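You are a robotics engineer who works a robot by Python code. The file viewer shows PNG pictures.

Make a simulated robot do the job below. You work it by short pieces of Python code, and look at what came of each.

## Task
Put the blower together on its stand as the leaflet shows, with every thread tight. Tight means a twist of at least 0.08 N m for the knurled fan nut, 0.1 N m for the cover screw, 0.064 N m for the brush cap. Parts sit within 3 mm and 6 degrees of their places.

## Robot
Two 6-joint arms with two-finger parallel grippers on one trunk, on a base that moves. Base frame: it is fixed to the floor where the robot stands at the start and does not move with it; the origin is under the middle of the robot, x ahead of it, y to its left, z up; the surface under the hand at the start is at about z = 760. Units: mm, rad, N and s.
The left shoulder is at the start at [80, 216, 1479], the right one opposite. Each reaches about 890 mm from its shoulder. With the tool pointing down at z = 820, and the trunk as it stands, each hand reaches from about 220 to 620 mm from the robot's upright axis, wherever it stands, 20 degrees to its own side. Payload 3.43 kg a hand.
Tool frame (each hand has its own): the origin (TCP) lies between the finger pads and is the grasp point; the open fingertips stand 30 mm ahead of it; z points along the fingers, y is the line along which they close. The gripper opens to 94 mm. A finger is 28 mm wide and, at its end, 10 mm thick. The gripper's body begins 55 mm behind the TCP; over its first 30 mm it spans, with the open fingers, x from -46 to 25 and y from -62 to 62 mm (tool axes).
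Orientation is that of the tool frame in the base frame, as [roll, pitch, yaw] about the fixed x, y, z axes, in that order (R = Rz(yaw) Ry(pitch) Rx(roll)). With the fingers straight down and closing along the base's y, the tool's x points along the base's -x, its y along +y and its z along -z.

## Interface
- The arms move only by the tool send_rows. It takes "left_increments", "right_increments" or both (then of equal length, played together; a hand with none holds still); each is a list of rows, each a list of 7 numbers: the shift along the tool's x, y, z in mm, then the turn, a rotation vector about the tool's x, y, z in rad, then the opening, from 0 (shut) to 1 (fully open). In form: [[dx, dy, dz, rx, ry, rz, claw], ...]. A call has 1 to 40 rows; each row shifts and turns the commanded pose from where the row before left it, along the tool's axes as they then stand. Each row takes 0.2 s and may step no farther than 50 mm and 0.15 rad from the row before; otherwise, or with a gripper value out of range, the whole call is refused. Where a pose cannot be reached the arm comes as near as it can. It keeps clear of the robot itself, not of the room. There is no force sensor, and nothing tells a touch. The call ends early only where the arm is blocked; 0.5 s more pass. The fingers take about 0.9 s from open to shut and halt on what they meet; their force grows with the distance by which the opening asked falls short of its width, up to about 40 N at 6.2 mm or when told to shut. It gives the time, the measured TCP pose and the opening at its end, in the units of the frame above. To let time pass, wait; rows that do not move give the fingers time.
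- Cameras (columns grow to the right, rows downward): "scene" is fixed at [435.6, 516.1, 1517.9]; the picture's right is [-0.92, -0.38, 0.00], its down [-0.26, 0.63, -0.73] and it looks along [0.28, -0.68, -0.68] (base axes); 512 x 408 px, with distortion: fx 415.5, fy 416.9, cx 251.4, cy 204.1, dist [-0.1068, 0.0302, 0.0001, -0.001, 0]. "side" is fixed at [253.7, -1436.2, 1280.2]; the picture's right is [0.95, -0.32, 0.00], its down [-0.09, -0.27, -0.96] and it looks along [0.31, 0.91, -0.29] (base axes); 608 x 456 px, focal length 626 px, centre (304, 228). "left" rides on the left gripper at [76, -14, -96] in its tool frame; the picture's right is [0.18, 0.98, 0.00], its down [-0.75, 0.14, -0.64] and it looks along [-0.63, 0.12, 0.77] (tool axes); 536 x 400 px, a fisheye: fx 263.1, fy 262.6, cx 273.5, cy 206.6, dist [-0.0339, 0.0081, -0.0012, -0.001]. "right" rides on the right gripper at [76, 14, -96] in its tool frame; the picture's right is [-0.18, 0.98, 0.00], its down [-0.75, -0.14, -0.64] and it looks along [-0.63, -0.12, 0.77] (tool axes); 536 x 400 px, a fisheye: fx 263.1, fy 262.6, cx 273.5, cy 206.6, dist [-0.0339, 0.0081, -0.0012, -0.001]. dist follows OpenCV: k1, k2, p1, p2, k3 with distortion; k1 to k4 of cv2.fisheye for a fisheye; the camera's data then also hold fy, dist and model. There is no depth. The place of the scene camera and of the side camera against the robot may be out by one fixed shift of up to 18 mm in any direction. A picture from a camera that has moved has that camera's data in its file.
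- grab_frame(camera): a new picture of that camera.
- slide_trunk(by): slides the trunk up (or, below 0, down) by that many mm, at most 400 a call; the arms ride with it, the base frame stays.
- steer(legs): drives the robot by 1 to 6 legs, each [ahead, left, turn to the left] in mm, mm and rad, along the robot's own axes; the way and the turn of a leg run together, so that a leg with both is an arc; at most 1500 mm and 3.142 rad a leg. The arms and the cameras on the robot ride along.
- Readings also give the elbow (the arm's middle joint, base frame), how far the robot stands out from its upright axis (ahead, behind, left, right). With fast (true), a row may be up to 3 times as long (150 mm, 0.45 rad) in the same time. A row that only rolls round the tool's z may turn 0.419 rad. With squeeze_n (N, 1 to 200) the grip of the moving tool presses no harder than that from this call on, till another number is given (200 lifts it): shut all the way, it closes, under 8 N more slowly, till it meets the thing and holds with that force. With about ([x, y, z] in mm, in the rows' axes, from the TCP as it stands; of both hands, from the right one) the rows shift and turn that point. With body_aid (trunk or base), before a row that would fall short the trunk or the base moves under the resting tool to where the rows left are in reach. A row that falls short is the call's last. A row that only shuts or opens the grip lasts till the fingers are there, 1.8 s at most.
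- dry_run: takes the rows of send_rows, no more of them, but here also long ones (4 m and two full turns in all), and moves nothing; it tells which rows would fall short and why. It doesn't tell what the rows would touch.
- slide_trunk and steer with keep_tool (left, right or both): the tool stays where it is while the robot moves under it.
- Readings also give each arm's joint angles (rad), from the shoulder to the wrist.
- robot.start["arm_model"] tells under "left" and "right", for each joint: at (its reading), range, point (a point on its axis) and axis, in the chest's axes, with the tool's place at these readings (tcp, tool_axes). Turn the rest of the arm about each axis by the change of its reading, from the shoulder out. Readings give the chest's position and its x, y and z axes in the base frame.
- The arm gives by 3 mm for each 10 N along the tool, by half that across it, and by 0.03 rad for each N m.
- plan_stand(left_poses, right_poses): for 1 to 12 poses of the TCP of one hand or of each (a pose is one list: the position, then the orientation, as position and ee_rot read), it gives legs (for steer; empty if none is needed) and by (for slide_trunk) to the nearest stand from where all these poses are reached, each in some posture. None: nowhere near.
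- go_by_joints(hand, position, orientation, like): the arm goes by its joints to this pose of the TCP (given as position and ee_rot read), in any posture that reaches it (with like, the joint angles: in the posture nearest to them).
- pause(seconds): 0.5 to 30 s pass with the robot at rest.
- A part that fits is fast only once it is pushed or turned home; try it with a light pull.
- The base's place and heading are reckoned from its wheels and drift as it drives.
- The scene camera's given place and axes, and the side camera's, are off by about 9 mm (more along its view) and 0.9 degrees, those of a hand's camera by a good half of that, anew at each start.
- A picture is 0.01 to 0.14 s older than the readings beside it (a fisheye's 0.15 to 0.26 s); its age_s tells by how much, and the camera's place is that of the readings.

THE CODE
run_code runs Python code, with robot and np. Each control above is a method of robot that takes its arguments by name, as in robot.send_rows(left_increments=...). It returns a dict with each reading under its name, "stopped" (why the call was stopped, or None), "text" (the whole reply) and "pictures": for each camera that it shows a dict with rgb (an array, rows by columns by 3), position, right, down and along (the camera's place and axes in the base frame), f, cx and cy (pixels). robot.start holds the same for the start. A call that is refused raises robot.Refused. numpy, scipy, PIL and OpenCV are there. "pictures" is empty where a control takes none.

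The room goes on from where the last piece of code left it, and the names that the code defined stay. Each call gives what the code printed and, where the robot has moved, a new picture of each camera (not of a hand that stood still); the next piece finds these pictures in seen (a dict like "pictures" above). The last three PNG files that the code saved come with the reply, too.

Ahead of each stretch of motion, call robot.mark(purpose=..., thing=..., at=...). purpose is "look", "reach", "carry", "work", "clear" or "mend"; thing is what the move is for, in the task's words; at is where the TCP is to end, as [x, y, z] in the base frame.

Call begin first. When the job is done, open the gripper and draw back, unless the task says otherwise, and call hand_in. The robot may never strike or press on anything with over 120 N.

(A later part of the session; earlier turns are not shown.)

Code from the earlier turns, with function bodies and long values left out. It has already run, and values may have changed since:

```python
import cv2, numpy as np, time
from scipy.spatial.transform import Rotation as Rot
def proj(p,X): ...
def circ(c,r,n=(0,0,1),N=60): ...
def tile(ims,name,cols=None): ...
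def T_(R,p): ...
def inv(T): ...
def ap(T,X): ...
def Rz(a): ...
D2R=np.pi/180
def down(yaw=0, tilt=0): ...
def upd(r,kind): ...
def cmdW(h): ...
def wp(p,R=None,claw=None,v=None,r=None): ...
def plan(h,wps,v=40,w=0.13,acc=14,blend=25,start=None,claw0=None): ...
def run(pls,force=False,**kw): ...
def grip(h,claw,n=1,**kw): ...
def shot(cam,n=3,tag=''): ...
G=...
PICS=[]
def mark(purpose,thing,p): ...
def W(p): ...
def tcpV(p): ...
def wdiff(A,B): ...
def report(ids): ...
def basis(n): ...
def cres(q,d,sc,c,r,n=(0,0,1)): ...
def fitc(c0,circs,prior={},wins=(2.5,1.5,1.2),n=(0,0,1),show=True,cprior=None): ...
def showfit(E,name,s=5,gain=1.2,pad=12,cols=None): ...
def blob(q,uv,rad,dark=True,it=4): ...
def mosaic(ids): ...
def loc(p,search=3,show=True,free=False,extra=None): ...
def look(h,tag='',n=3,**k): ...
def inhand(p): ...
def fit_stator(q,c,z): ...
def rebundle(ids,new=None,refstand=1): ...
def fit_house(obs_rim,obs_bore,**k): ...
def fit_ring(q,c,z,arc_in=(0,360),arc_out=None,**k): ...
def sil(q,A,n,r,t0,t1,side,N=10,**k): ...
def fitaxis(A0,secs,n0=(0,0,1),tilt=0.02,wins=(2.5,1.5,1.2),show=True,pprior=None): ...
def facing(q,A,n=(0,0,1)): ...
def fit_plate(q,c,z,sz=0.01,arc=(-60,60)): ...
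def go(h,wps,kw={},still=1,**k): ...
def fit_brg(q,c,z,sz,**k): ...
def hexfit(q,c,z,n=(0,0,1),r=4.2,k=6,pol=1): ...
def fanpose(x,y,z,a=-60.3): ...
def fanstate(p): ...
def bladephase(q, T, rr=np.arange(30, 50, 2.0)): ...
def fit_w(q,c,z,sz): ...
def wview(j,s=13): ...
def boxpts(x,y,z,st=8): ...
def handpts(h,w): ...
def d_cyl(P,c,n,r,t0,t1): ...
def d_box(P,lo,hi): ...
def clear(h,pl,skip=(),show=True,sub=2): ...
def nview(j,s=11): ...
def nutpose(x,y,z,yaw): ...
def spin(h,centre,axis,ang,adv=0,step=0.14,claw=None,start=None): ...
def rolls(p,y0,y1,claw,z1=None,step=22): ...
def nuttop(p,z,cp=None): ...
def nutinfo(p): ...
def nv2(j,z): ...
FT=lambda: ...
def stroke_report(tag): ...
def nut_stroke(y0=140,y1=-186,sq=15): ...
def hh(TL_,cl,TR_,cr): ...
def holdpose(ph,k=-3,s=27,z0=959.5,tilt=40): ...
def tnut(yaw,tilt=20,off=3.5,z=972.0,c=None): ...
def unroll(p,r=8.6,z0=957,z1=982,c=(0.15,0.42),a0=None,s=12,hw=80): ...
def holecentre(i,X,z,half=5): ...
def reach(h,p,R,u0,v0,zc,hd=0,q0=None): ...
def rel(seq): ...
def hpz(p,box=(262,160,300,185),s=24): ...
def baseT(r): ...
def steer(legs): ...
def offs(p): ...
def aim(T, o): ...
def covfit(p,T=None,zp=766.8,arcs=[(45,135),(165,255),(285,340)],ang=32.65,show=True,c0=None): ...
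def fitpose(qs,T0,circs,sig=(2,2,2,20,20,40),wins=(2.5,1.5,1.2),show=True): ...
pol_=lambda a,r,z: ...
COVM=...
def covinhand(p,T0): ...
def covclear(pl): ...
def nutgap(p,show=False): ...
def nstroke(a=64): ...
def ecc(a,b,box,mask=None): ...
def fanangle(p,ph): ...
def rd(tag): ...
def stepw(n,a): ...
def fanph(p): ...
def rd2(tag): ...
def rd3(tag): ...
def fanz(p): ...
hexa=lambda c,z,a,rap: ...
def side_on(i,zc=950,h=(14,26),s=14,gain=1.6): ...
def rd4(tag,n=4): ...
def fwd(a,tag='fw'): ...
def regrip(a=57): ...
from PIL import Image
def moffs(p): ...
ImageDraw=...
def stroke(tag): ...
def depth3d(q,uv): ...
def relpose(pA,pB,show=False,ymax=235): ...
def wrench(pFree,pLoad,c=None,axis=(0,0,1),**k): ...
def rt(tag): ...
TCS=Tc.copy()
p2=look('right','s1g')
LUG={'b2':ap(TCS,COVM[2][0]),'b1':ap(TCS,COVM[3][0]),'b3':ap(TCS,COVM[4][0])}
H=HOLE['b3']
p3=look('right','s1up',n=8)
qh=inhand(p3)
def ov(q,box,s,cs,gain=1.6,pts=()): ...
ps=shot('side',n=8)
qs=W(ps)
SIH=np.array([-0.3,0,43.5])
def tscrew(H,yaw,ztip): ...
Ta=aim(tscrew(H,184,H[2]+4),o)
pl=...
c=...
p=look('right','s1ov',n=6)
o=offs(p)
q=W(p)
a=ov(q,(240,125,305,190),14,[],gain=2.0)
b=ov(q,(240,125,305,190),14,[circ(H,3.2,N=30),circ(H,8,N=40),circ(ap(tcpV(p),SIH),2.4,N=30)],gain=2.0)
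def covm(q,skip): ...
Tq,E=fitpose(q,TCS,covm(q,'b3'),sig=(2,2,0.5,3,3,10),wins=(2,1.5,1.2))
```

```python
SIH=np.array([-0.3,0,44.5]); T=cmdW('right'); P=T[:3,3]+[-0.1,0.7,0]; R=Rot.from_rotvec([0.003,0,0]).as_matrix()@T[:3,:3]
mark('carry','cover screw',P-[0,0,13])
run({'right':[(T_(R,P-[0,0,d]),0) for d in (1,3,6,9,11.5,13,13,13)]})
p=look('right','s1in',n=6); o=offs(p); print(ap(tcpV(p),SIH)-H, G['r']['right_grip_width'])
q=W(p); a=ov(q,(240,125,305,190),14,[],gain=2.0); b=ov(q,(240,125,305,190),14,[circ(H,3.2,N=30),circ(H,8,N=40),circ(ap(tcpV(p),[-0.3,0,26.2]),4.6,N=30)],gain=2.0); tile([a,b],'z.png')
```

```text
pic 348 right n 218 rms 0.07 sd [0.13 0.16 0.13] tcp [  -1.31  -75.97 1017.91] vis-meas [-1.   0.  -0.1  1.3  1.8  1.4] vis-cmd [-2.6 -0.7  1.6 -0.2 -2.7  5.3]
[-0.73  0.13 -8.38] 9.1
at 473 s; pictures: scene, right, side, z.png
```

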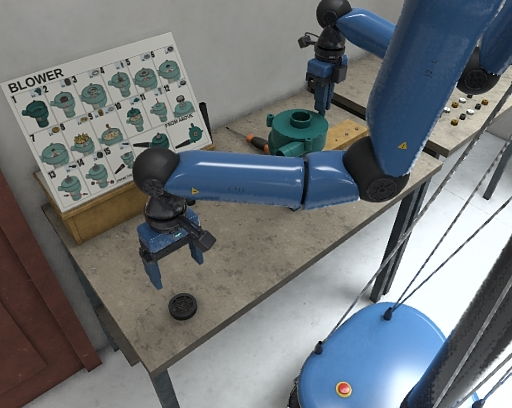

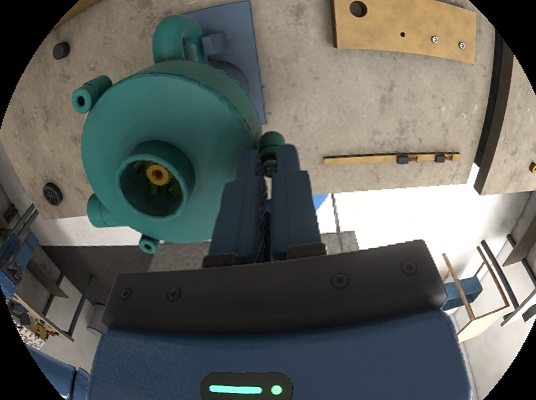

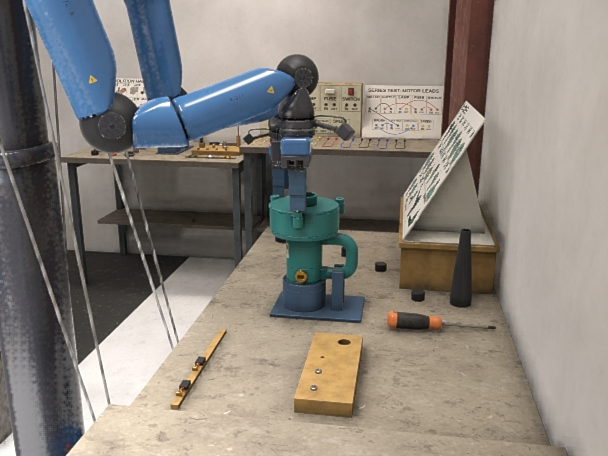

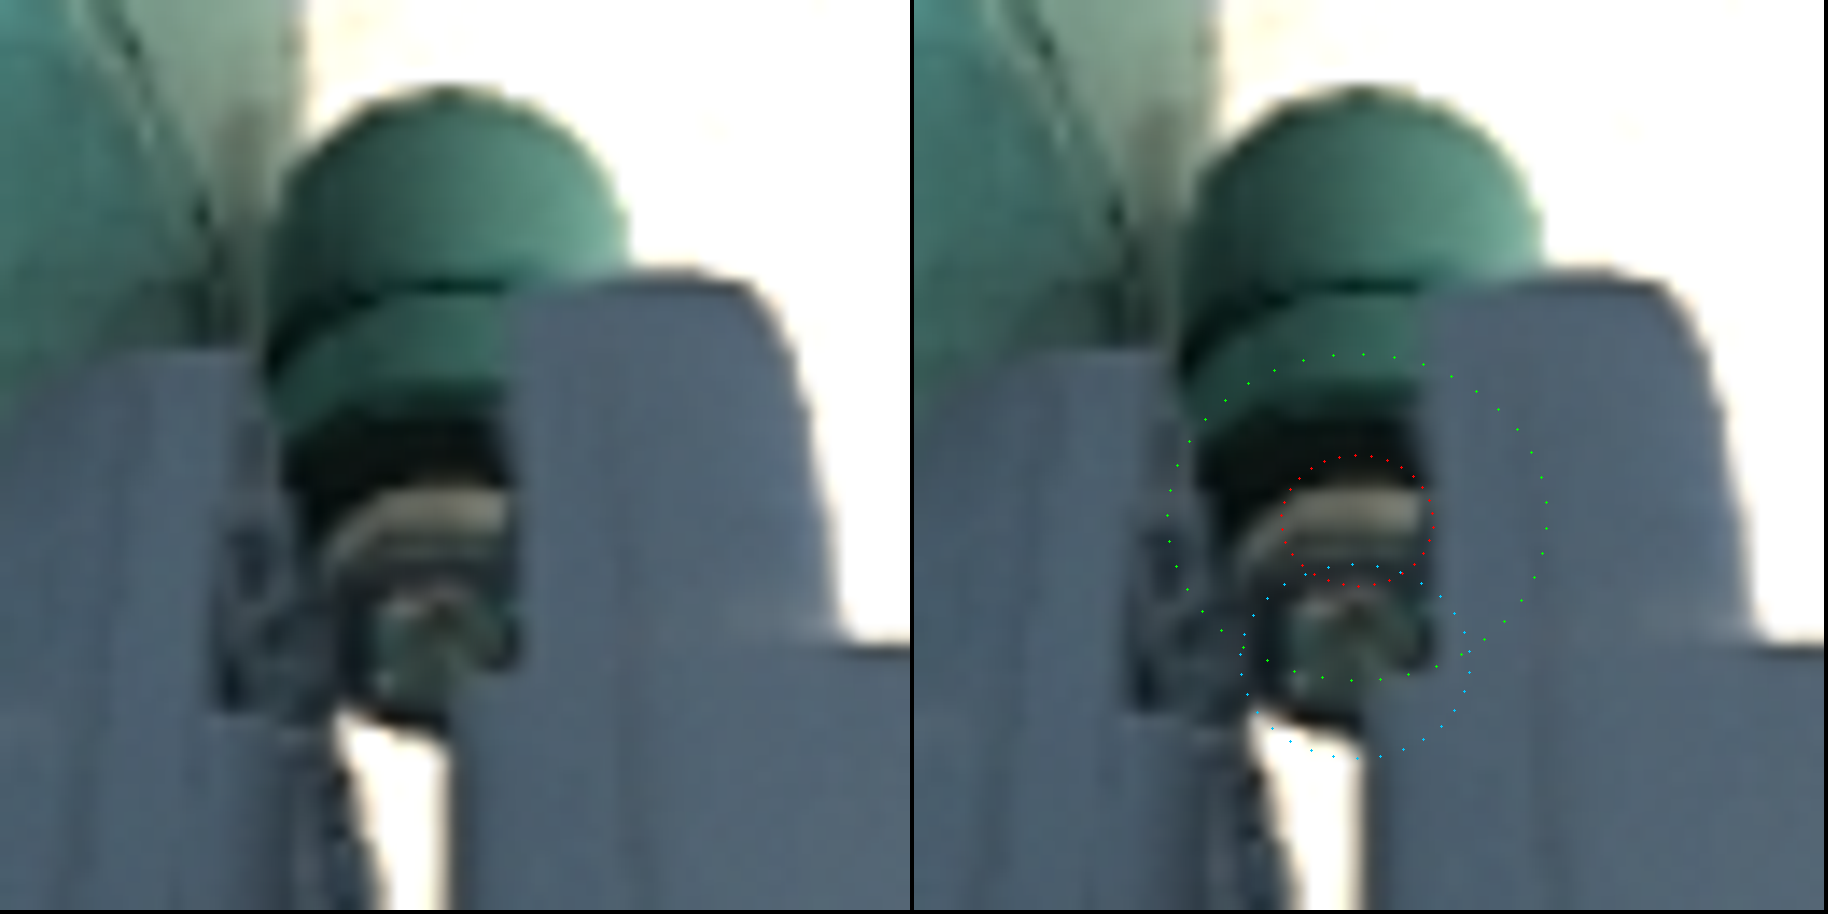

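```python
def roll(h,ang,adv=0,claw=None,step=22,start=None):
    """roll about the tool's own z by ang deg (+ = clockwise seen along the tool), advancing adv mm"""
    T0=cmdW(h) if start is None else start; cl=G['claw'][h] if claw is None else claw
    n=max(2,int(np.ceil(abs(ang)/step))+1); w=np.ones(n); w[0]=w[-1]=0.5; s=np.cumsum(w)/w.sum()
    return [(T0@T_(Rz(ang*D2R*t),[0,0,adv*t]),cl) for t in s]
mark('work','cover screw',cmdW('right')[:3,3]-[0,0,1.5])
m=roll('right',312,1.5,0); run({'right':m+[m[-1]]*2})
p=look('right','s1t1',n=5); o=offs(p); print(ap(tcpV(p),SIH)-H, G['r']['right_grip_width'],G['r']['right_joint angles'])
def shv(p,gain=2.2): return ov(inhand(p),(245,135,300,190),12,[],gain=gain)
PI={x['id']:x for x in PICS}
tile([shv(PI[348]),shv(p)],'z.png')
```

```text
pic 349 right n 169 rms 0.11 sd [0.18 0.28 0.15] tcp [  -0.76  -75.9  1016.43] vis-meas [-0.3  1.1 -0.5 -3.6  3.7  3.4] vis-cmd [-2.1 -0.6  1.6 -2.   3.  11.6]
[-0.32 -0.1  -9.85] 9.1 [-0.456, 0.173, 0.0, 1.724, 0.002, -1.894, 2.688]
at 477 s; pictures: scene, right, side, z.png
```

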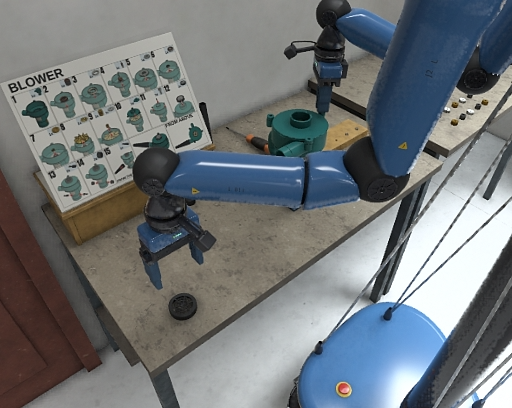

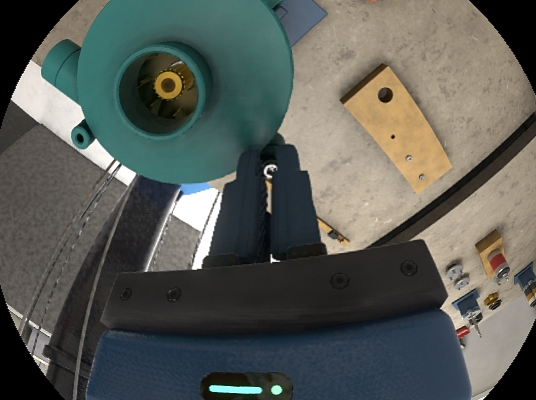

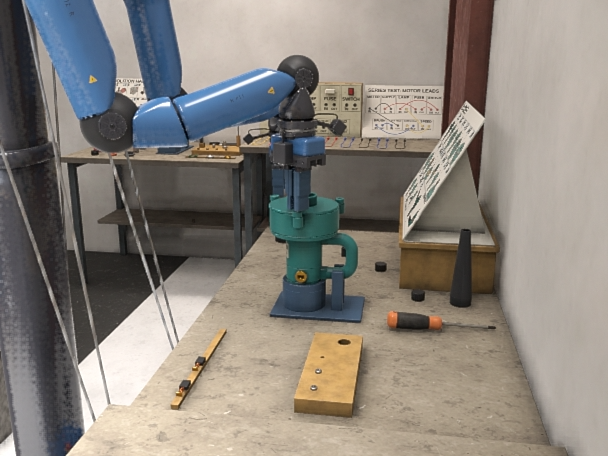

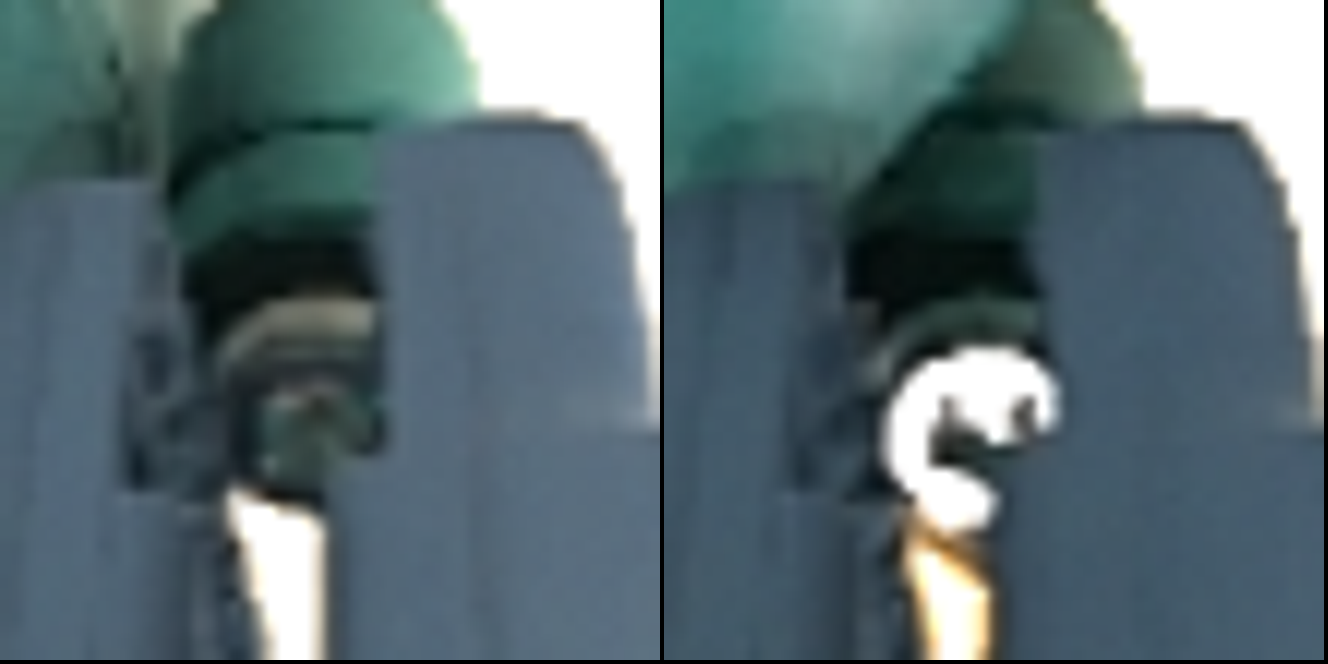

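```python
def release_meas(h,pLoad,c,claw,axis=(0,0,1),tag='rel'):
    grip(h,claw,1); pF=look(h,tag,n=4,show=False); F,M,x=wrench(pF,pLoad,c=c,axis=axis); print(tag,'F',F.round(1),'twist %.3f'%M,x.round(2),'tcp',tcpV(pF)[:3,3].round(2)); return pF,M
def sstroke(ang,back_adv,adv,tag):
    run({'right':roll('right',-ang,back_adv,0.17)}); grip('right',0,1); w=G['r']['right_grip_width']
    m=roll('right',ang,adv,0); run({'right':m+[m[-1]]*2})
    p=look('right',tag,n=4,show=False); print(tag,'w',w,G['r']['right_grip_width'],'tcp',tcpV(p)[:3,3].round(2),'offs',offs(p).round(1)); return p
pF,M=release_meas('right',p,H,0.17)
p2=sstroke(312,-1.7,1.6,'t2')
pF2,M=release_meas('right',p2,H,0.17)
tile([shv(pF),shv(p2),shv(pF2)],'z.png')
```

```text
rel F [2.1 6.8 8.3] twist 0.104 [ 0.31  1.02  2.49 -0.73 -0.75  3.2 ] tcp [  -1.18  -76.68 1013.88]
t2 w 9.6 9.5 tcp [  -0.48  -75.97 1014.44] offs [-1.8 -0.7 -0.4  2.1  1.2 13.3]
rel F [1.1 1.2 0.7] twist 0.208 [ 0.17  0.19  0.21  5.25 -3.04  6.25] tcp [  -0.48  -75.99 1014.19]
at 487 s; pictures: scene, right, side, z.png
```

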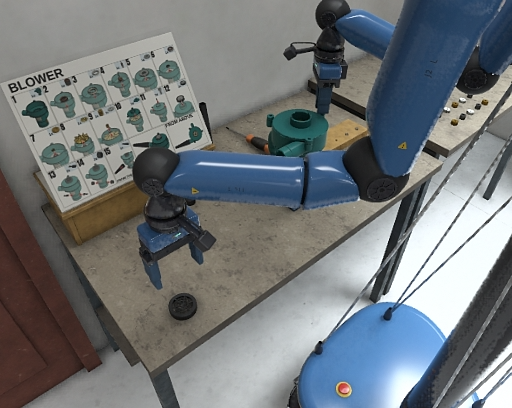

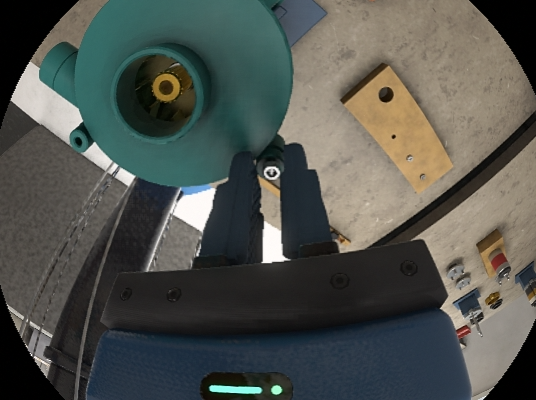

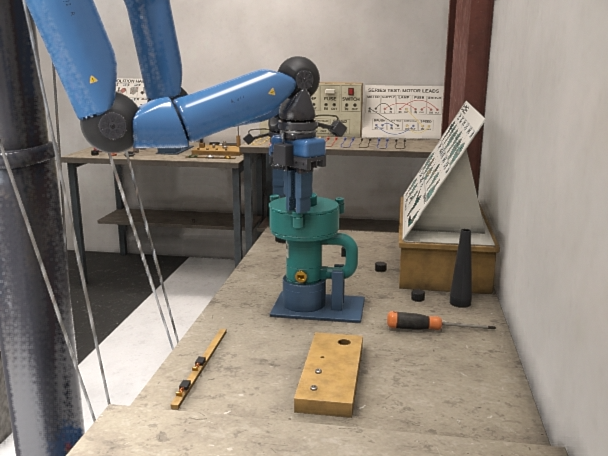

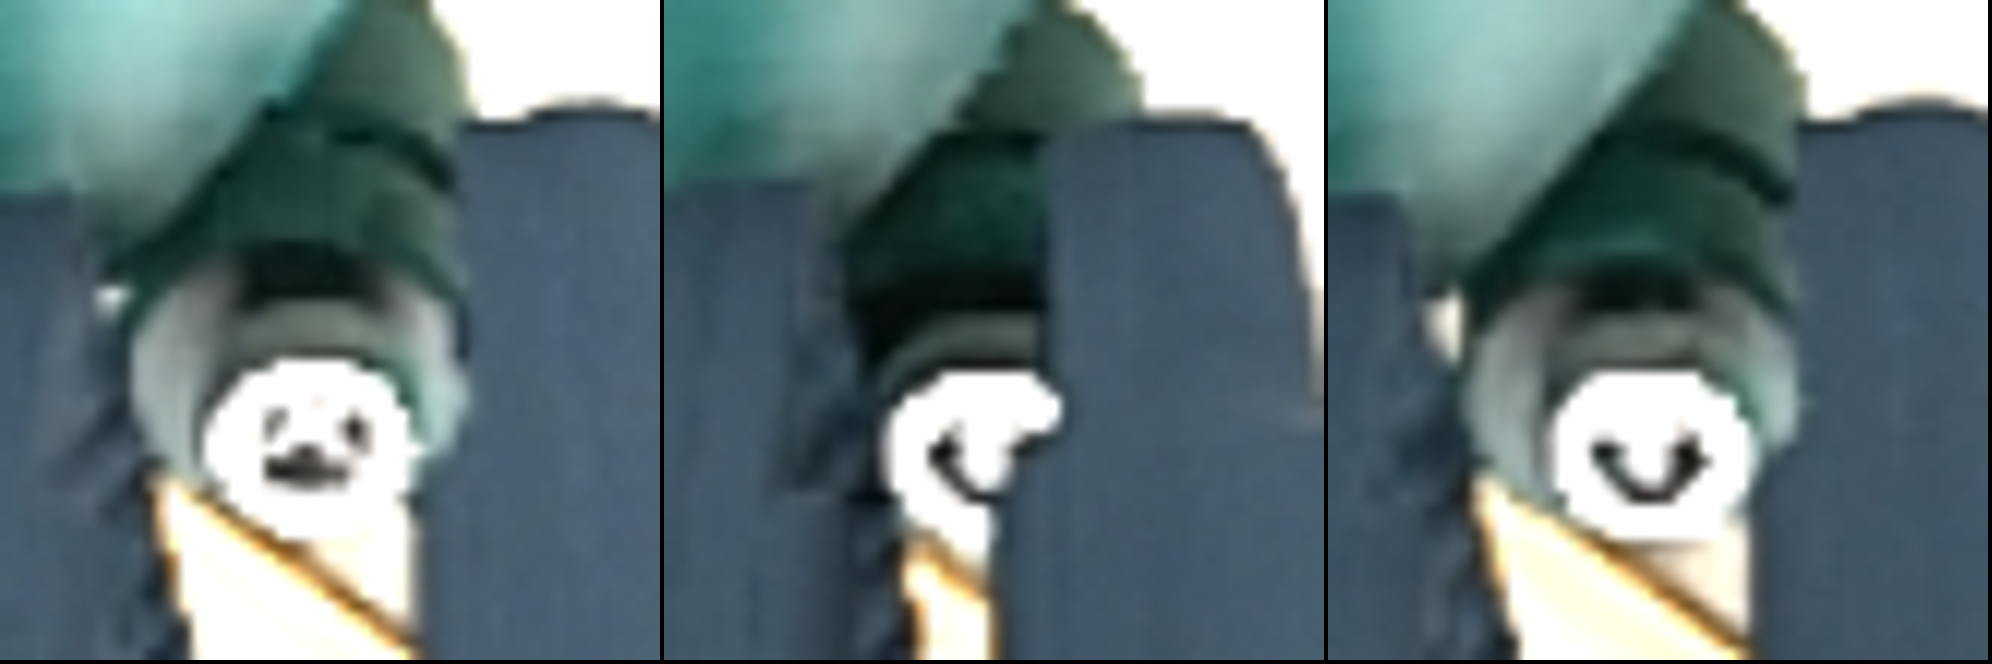

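```python
def headview(p,Hc,zs=(987,991),s=20,gain=1.5,half=19):
    q=W(p); u=np.array(proj(q,np.array([Hc+[0,0,2]]))).ravel().round().astype(int); box=(u[0]-half,u[1]-half,u[0]+half,u[1]+half)
    return [ov(q,box,s,[],gain=gain),ov(q,box,s,[circ(Hc,8,N=40),circ([Hc[0],Hc[1],zs[0]],4.5,N=30),circ([Hc[0],Hc[1],zs[1]],4.5,N=30),circ(Hc-[0,0,9.4],8,N=40)],gain=gain)]
Hc=np.array([-0.9,-76.1,982.4])
pF2=look('right','rel',n=8,show=False)
tile(headview(pF,Hc)+headview(pF2,Hc),'z.png',cols=2)
```

```text
at 487 s; pictures: z.png
```

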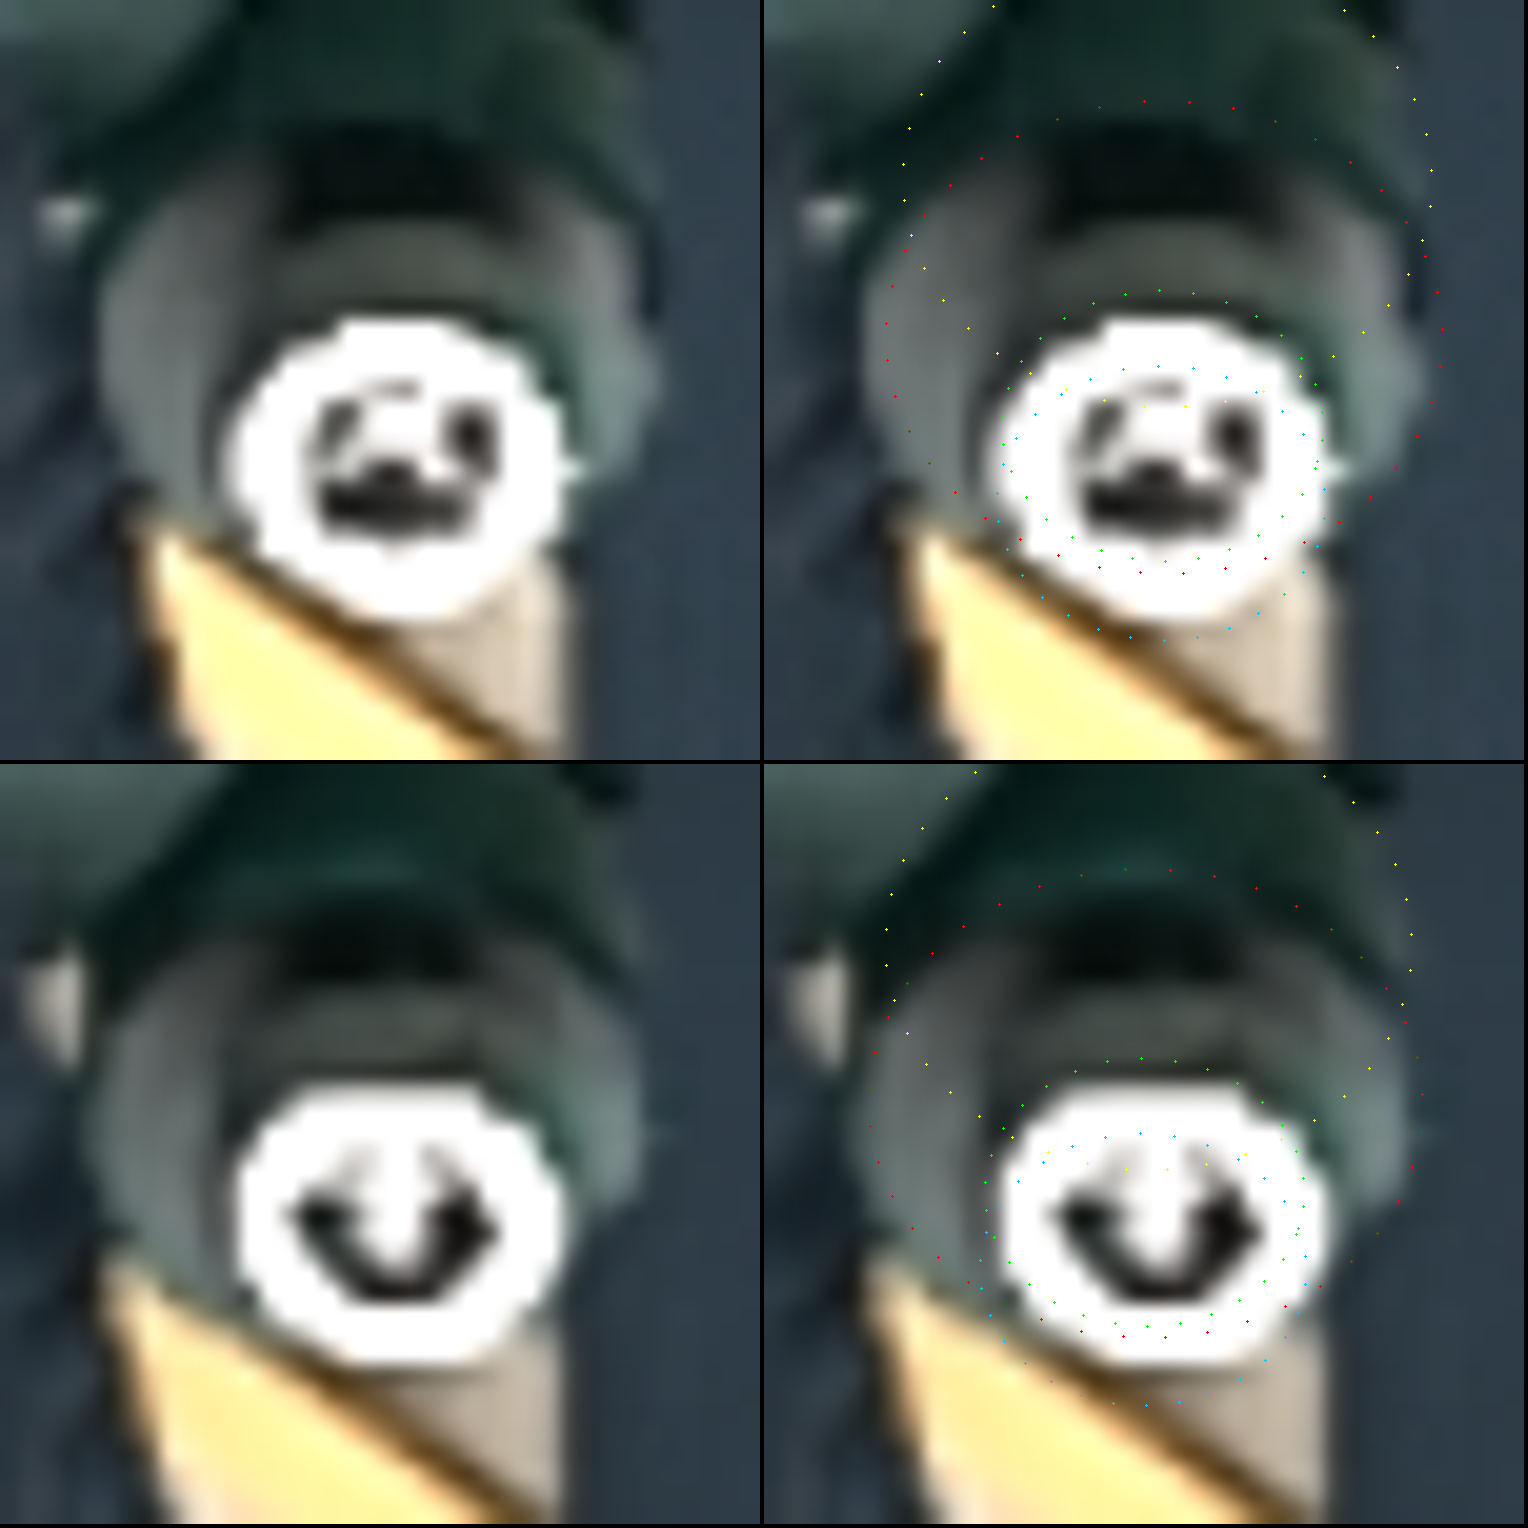

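```python
def pause(s):
    r=robot.pause(seconds=s); upd(r,'pause'); return r
run({'right':roll('right',-312,-0.5,0.17)}); grip('right',0,1); w=G['r']['right_grip_width']
m=roll('right',312,1.0,0); run({'right':m+[m[-1]]*2})
pa_=look('right','t3a',n=4,show=False); pause(0.6); p3=look('right','t3',n=4,show=False); print(w,G['r']['right_grip_width'],'settling',relpose(pa_,p3).round(2),tcpV(p3)[:3,3].round(2))
pF3,M=release_meas('right',p3,H,0.17)
tile(headview(pF2,Hc)+headview(pF3,Hc),'z.png',cols=2)
```

```text
9.4 9.4 settling [ -0.12   0.05   0.02  -0.21  -0.17 -15.82] [  -0.53  -75.99 1013.08]
rel F [-1.1  0.9  3.9] twist -0.165 [-0.16  0.13  1.18 -0.55 -0.57 -4.97] tcp [  -0.24  -76.02 1012.07]
at 496 s; pictures: scene, side, z.png
```

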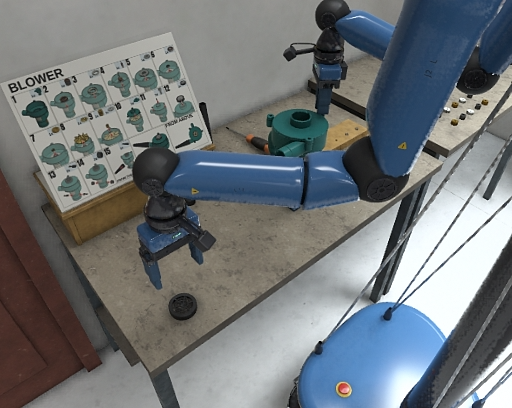

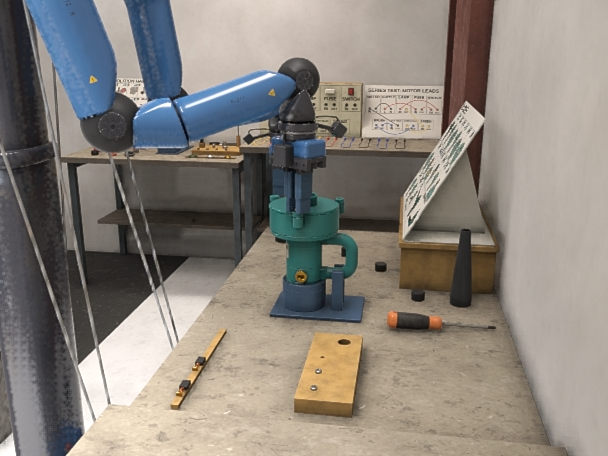

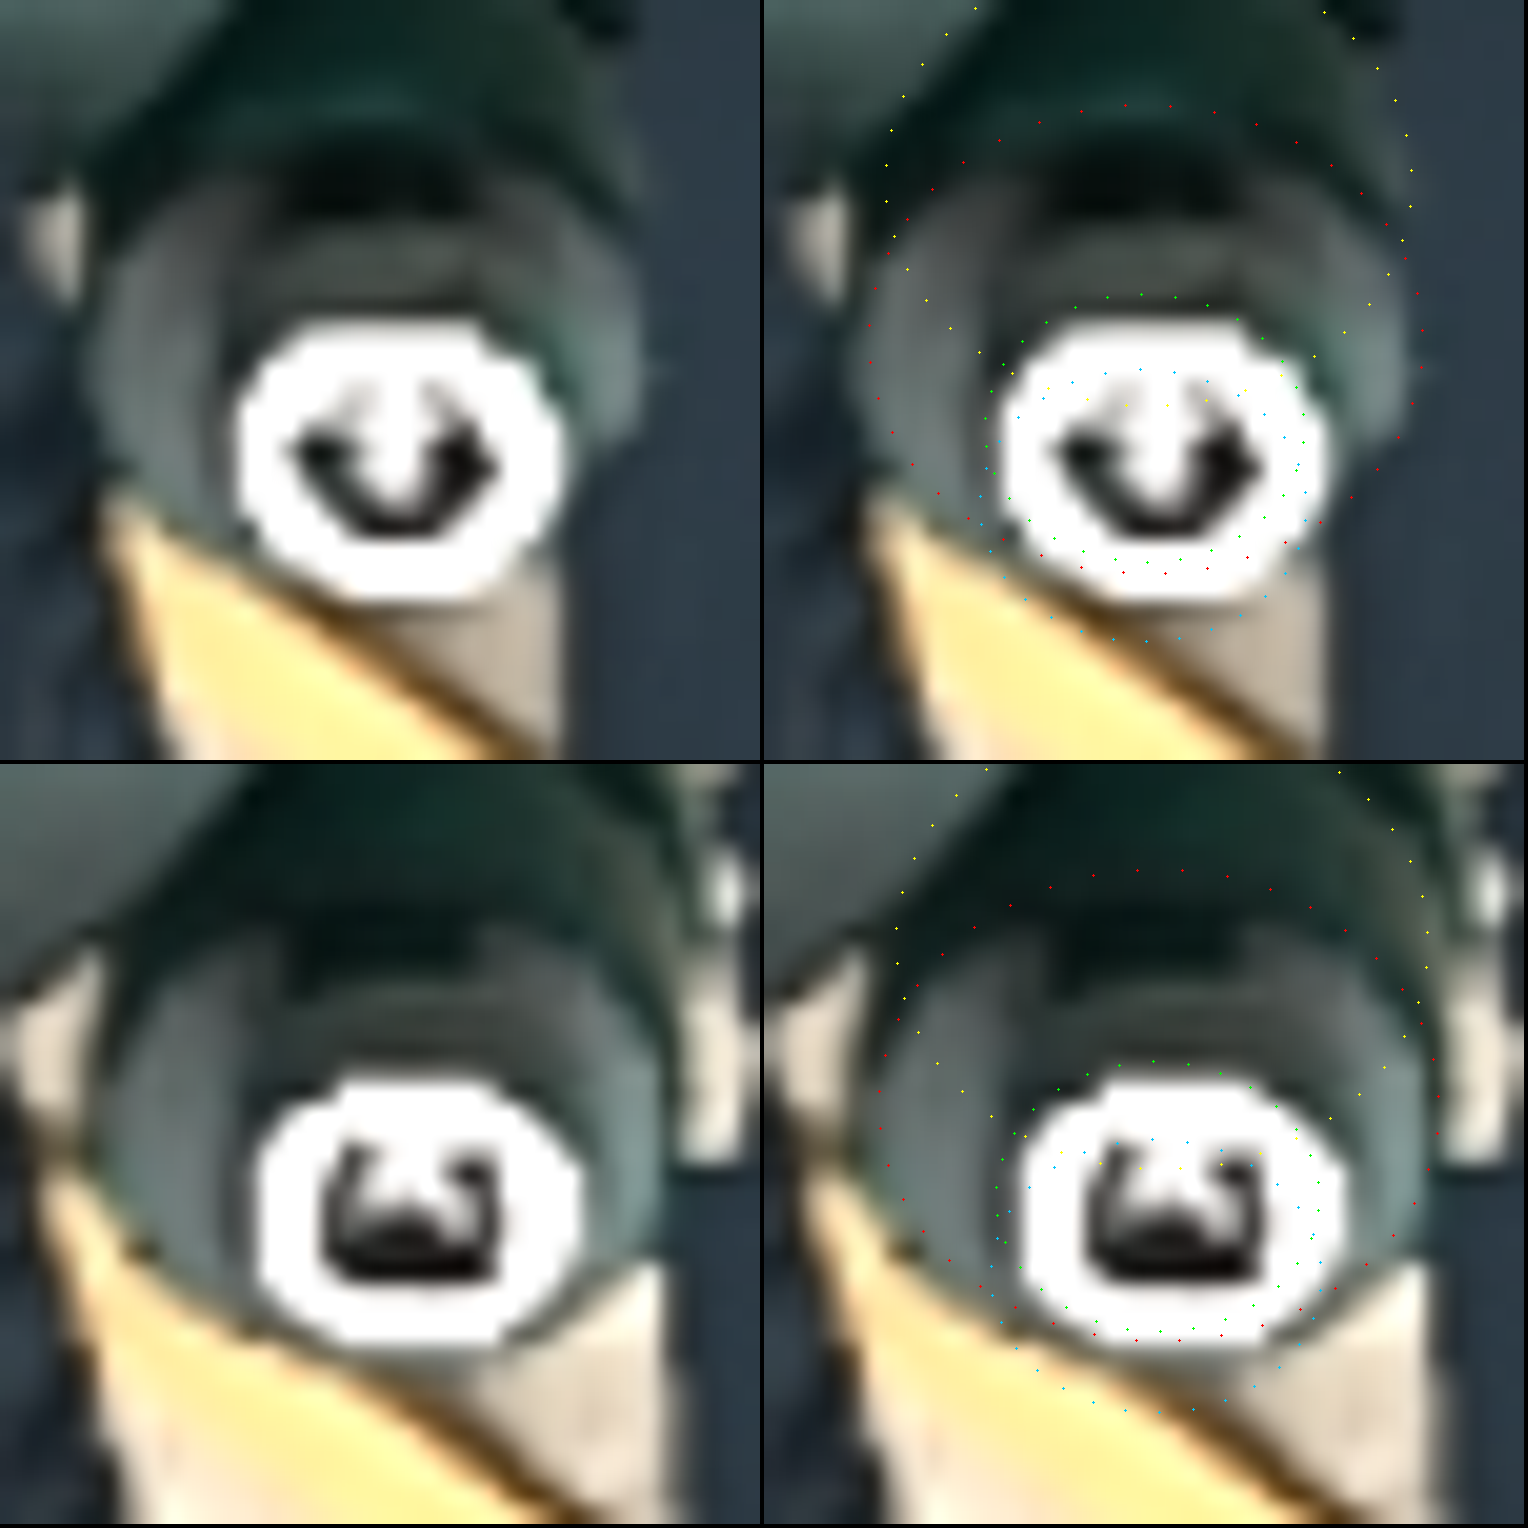

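```python
nl=[(look('left','nul',n=3,show=False),pF3)]
for k in range(5):
    pause(0.8); nl.append((look('left','nul',n=3,show=False),look('right','nul',n=3,show=False)))
PI={x['id']:x for x in PICS}
print('left since arrival',relpose(PI[337],nl[0][0]).round(2))
for a,b in zip(nl[:-1],nl[1:]):
    print('L',relpose(a[0],b[0]).round(2),'R',relpose(a[1],b[1]).round(2),b[1]['r']['right_joint angles'])
```

```text
left since arrival [-0.35  0.57  0.03  2.49  1.34 -1.23]
L [-0.05 -0.01  0.06 -0.03 -0.11 -0.13] R [ 0.05  0.13  0.21 -0.13 -0.    3.22] [-0.456, 0.173, 0.0, 1.712, 0.0, -1.885, 2.688]
L [-0.02 -0.03  0.04  0.01  0.1  -0.05] R [-0.02 -0.02  0.01 -0.03  0.    0.2 ] [-0.456, 0.173, 0.0, 1.712, 0.0, -1.885, 2.688]
L [ 0.02  0.01 -0.    0.01  0.01  0.01] R [ 0.02  0.02 -0.01 -0.04  0.03  0.  ] [-0.456, 0.173, 0.0, 1.712, 0.0, -1.885, 2.688]
L [ 0.    0.   -0.01 -0.02 -0.02 -0.  ] R [ 0.    0.02  0.02  0.01 -0.04  0.  ] [-0.456, 0.173, 0.0, 1.712, 0.0, -1.885, 2.688]
L [-0.02  0.02 -0.01 -0.02 -0.21 -0.01] R [-0.01 -0.01 -0.    0.   -0.01 -0.01] [-0.456, 0.173, 0.0, 1.712, 0.0, -1.885, 2.688]
at 500 s; pictures: scene, side
```

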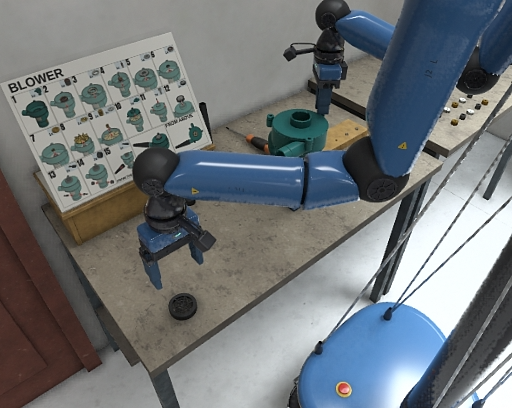

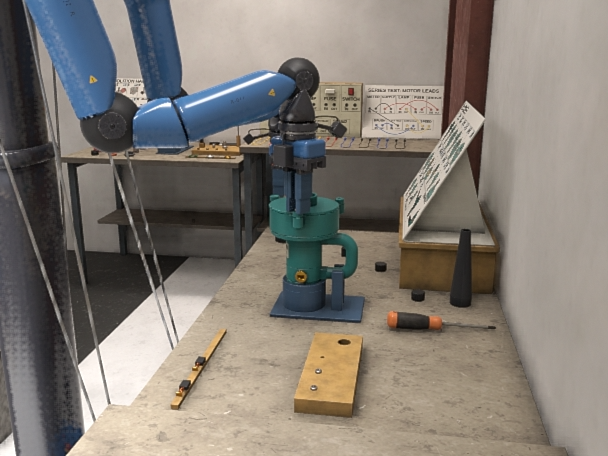

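```python
def sstroke(ang,rise,adv,tag,claw=0.18):
    T=cmdW('right'); m=roll('right',-ang,0,claw); m=[(T_(np.eye(3),[0,0,rise*min(1,(k+1)/2)])@A,c) for k,(A,c) in enumerate(m)]
    run({'right':m}); grip('right',0,1); w=G['r']['right_grip_width']
    m=roll('right',ang,adv,0); run({'right':m+[m[-1]]*2})
    p=look('right',tag,n=4,show=False); print(tag,'w',w,G['r']['right_grip_width'],'tcp',tcpV(p)[:3,3].round(2),'offs',offs(p).round(1))
    pl=look('left','nul',n=3,show=False); print('   idle left',relpose(nl[-1][0],pl).round(2)); nl.append((pl,None))
    grip('right',claw,1); pF=look('right',tag+'o',n=6,show=False); print('   open tcp',tcpV(pF)[:3,3].round(2))
    pl=look('left','nul',n=3,show=False); print('   idle left',relpose(nl[-1][0],pl).round(2)); nl.append((pl,None))
    return p,pF
p4,pF4=sstroke(312,1.7,0.6,'t4')
tile(headview(nl[5][1],Hc)+headview(pF4,Hc),'z.png',cols=2)
```

```text
t4 w 9.3 9.3 tcp [  -0.33  -76.29 1013.56] offs [-1.7 -1.  -1.9 -3.6  4.6  9.6]
   idle left [ 0.08 -0.03 -0.06  0.09  0.12  0.08]
   open tcp [  -1.7   -76.39 1014.94]
   idle left [-0.06  0.02 -0.04 -0.06 -0.06 -0.04]
at 510 s; pictures: scene, side, z.png
```

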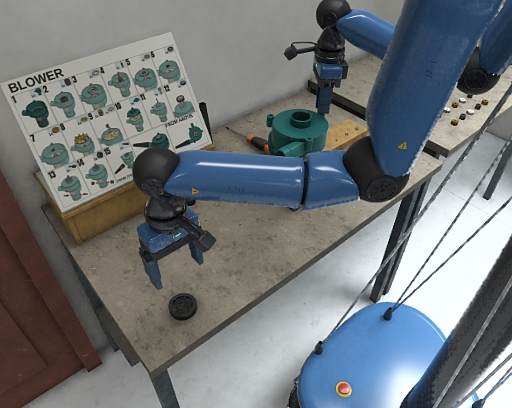

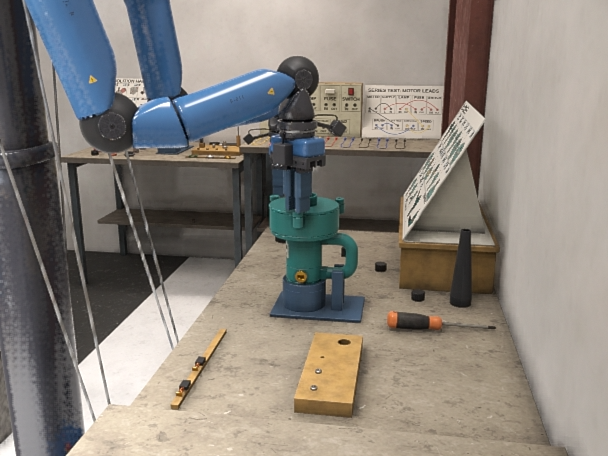

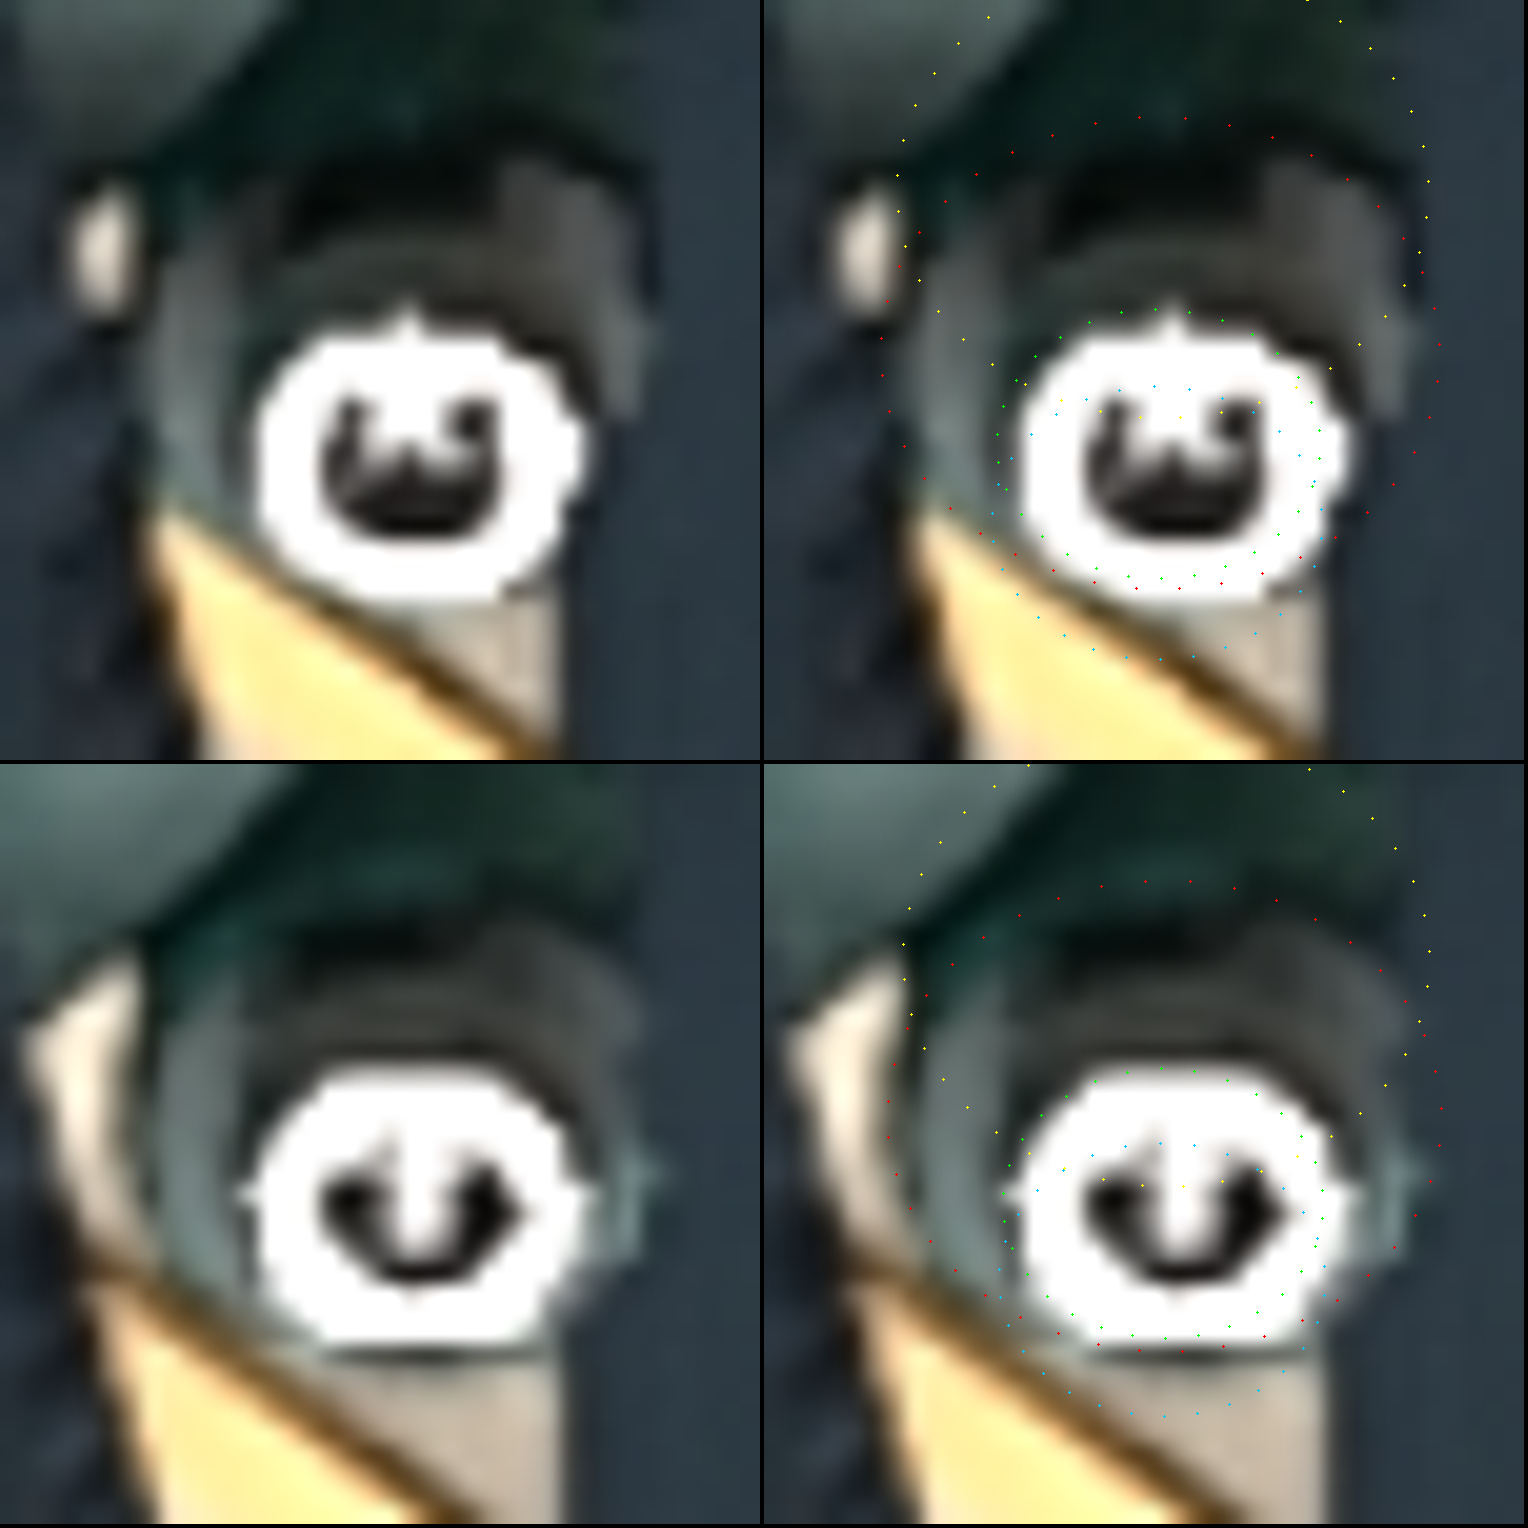

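```python
print(relpose(pF4,p4).round(2))
p5,pF5=sstroke(312,-0.3,0.8,'t5')
print(relpose(pF5,p5).round(2))
tile(headview(pF4,Hc)+headview(pF5,Hc),'z.png',cols=2)
```

```text
[ 0.9  -0.49 -0.9   1.2  -0.81  0.28]
t5 w 9.3 9.4 tcp [  -1.23  -76.83 1013.73] offs [-2.6 -1.5 -0.7 -5.6  2.4 20.7]
   idle left [-0.21 -0.02  0.23 -0.07 -0.06 -0.24]
   open tcp [  -1.46  -76.86 1012.45]
   idle left [ 0.24  0.02 -0.24  0.09  0.09  0.3 ]
[ 0.71  0.18  1.58  0.75  1.02 18.71]
at 519 s; pictures: scene, side, z.png
```

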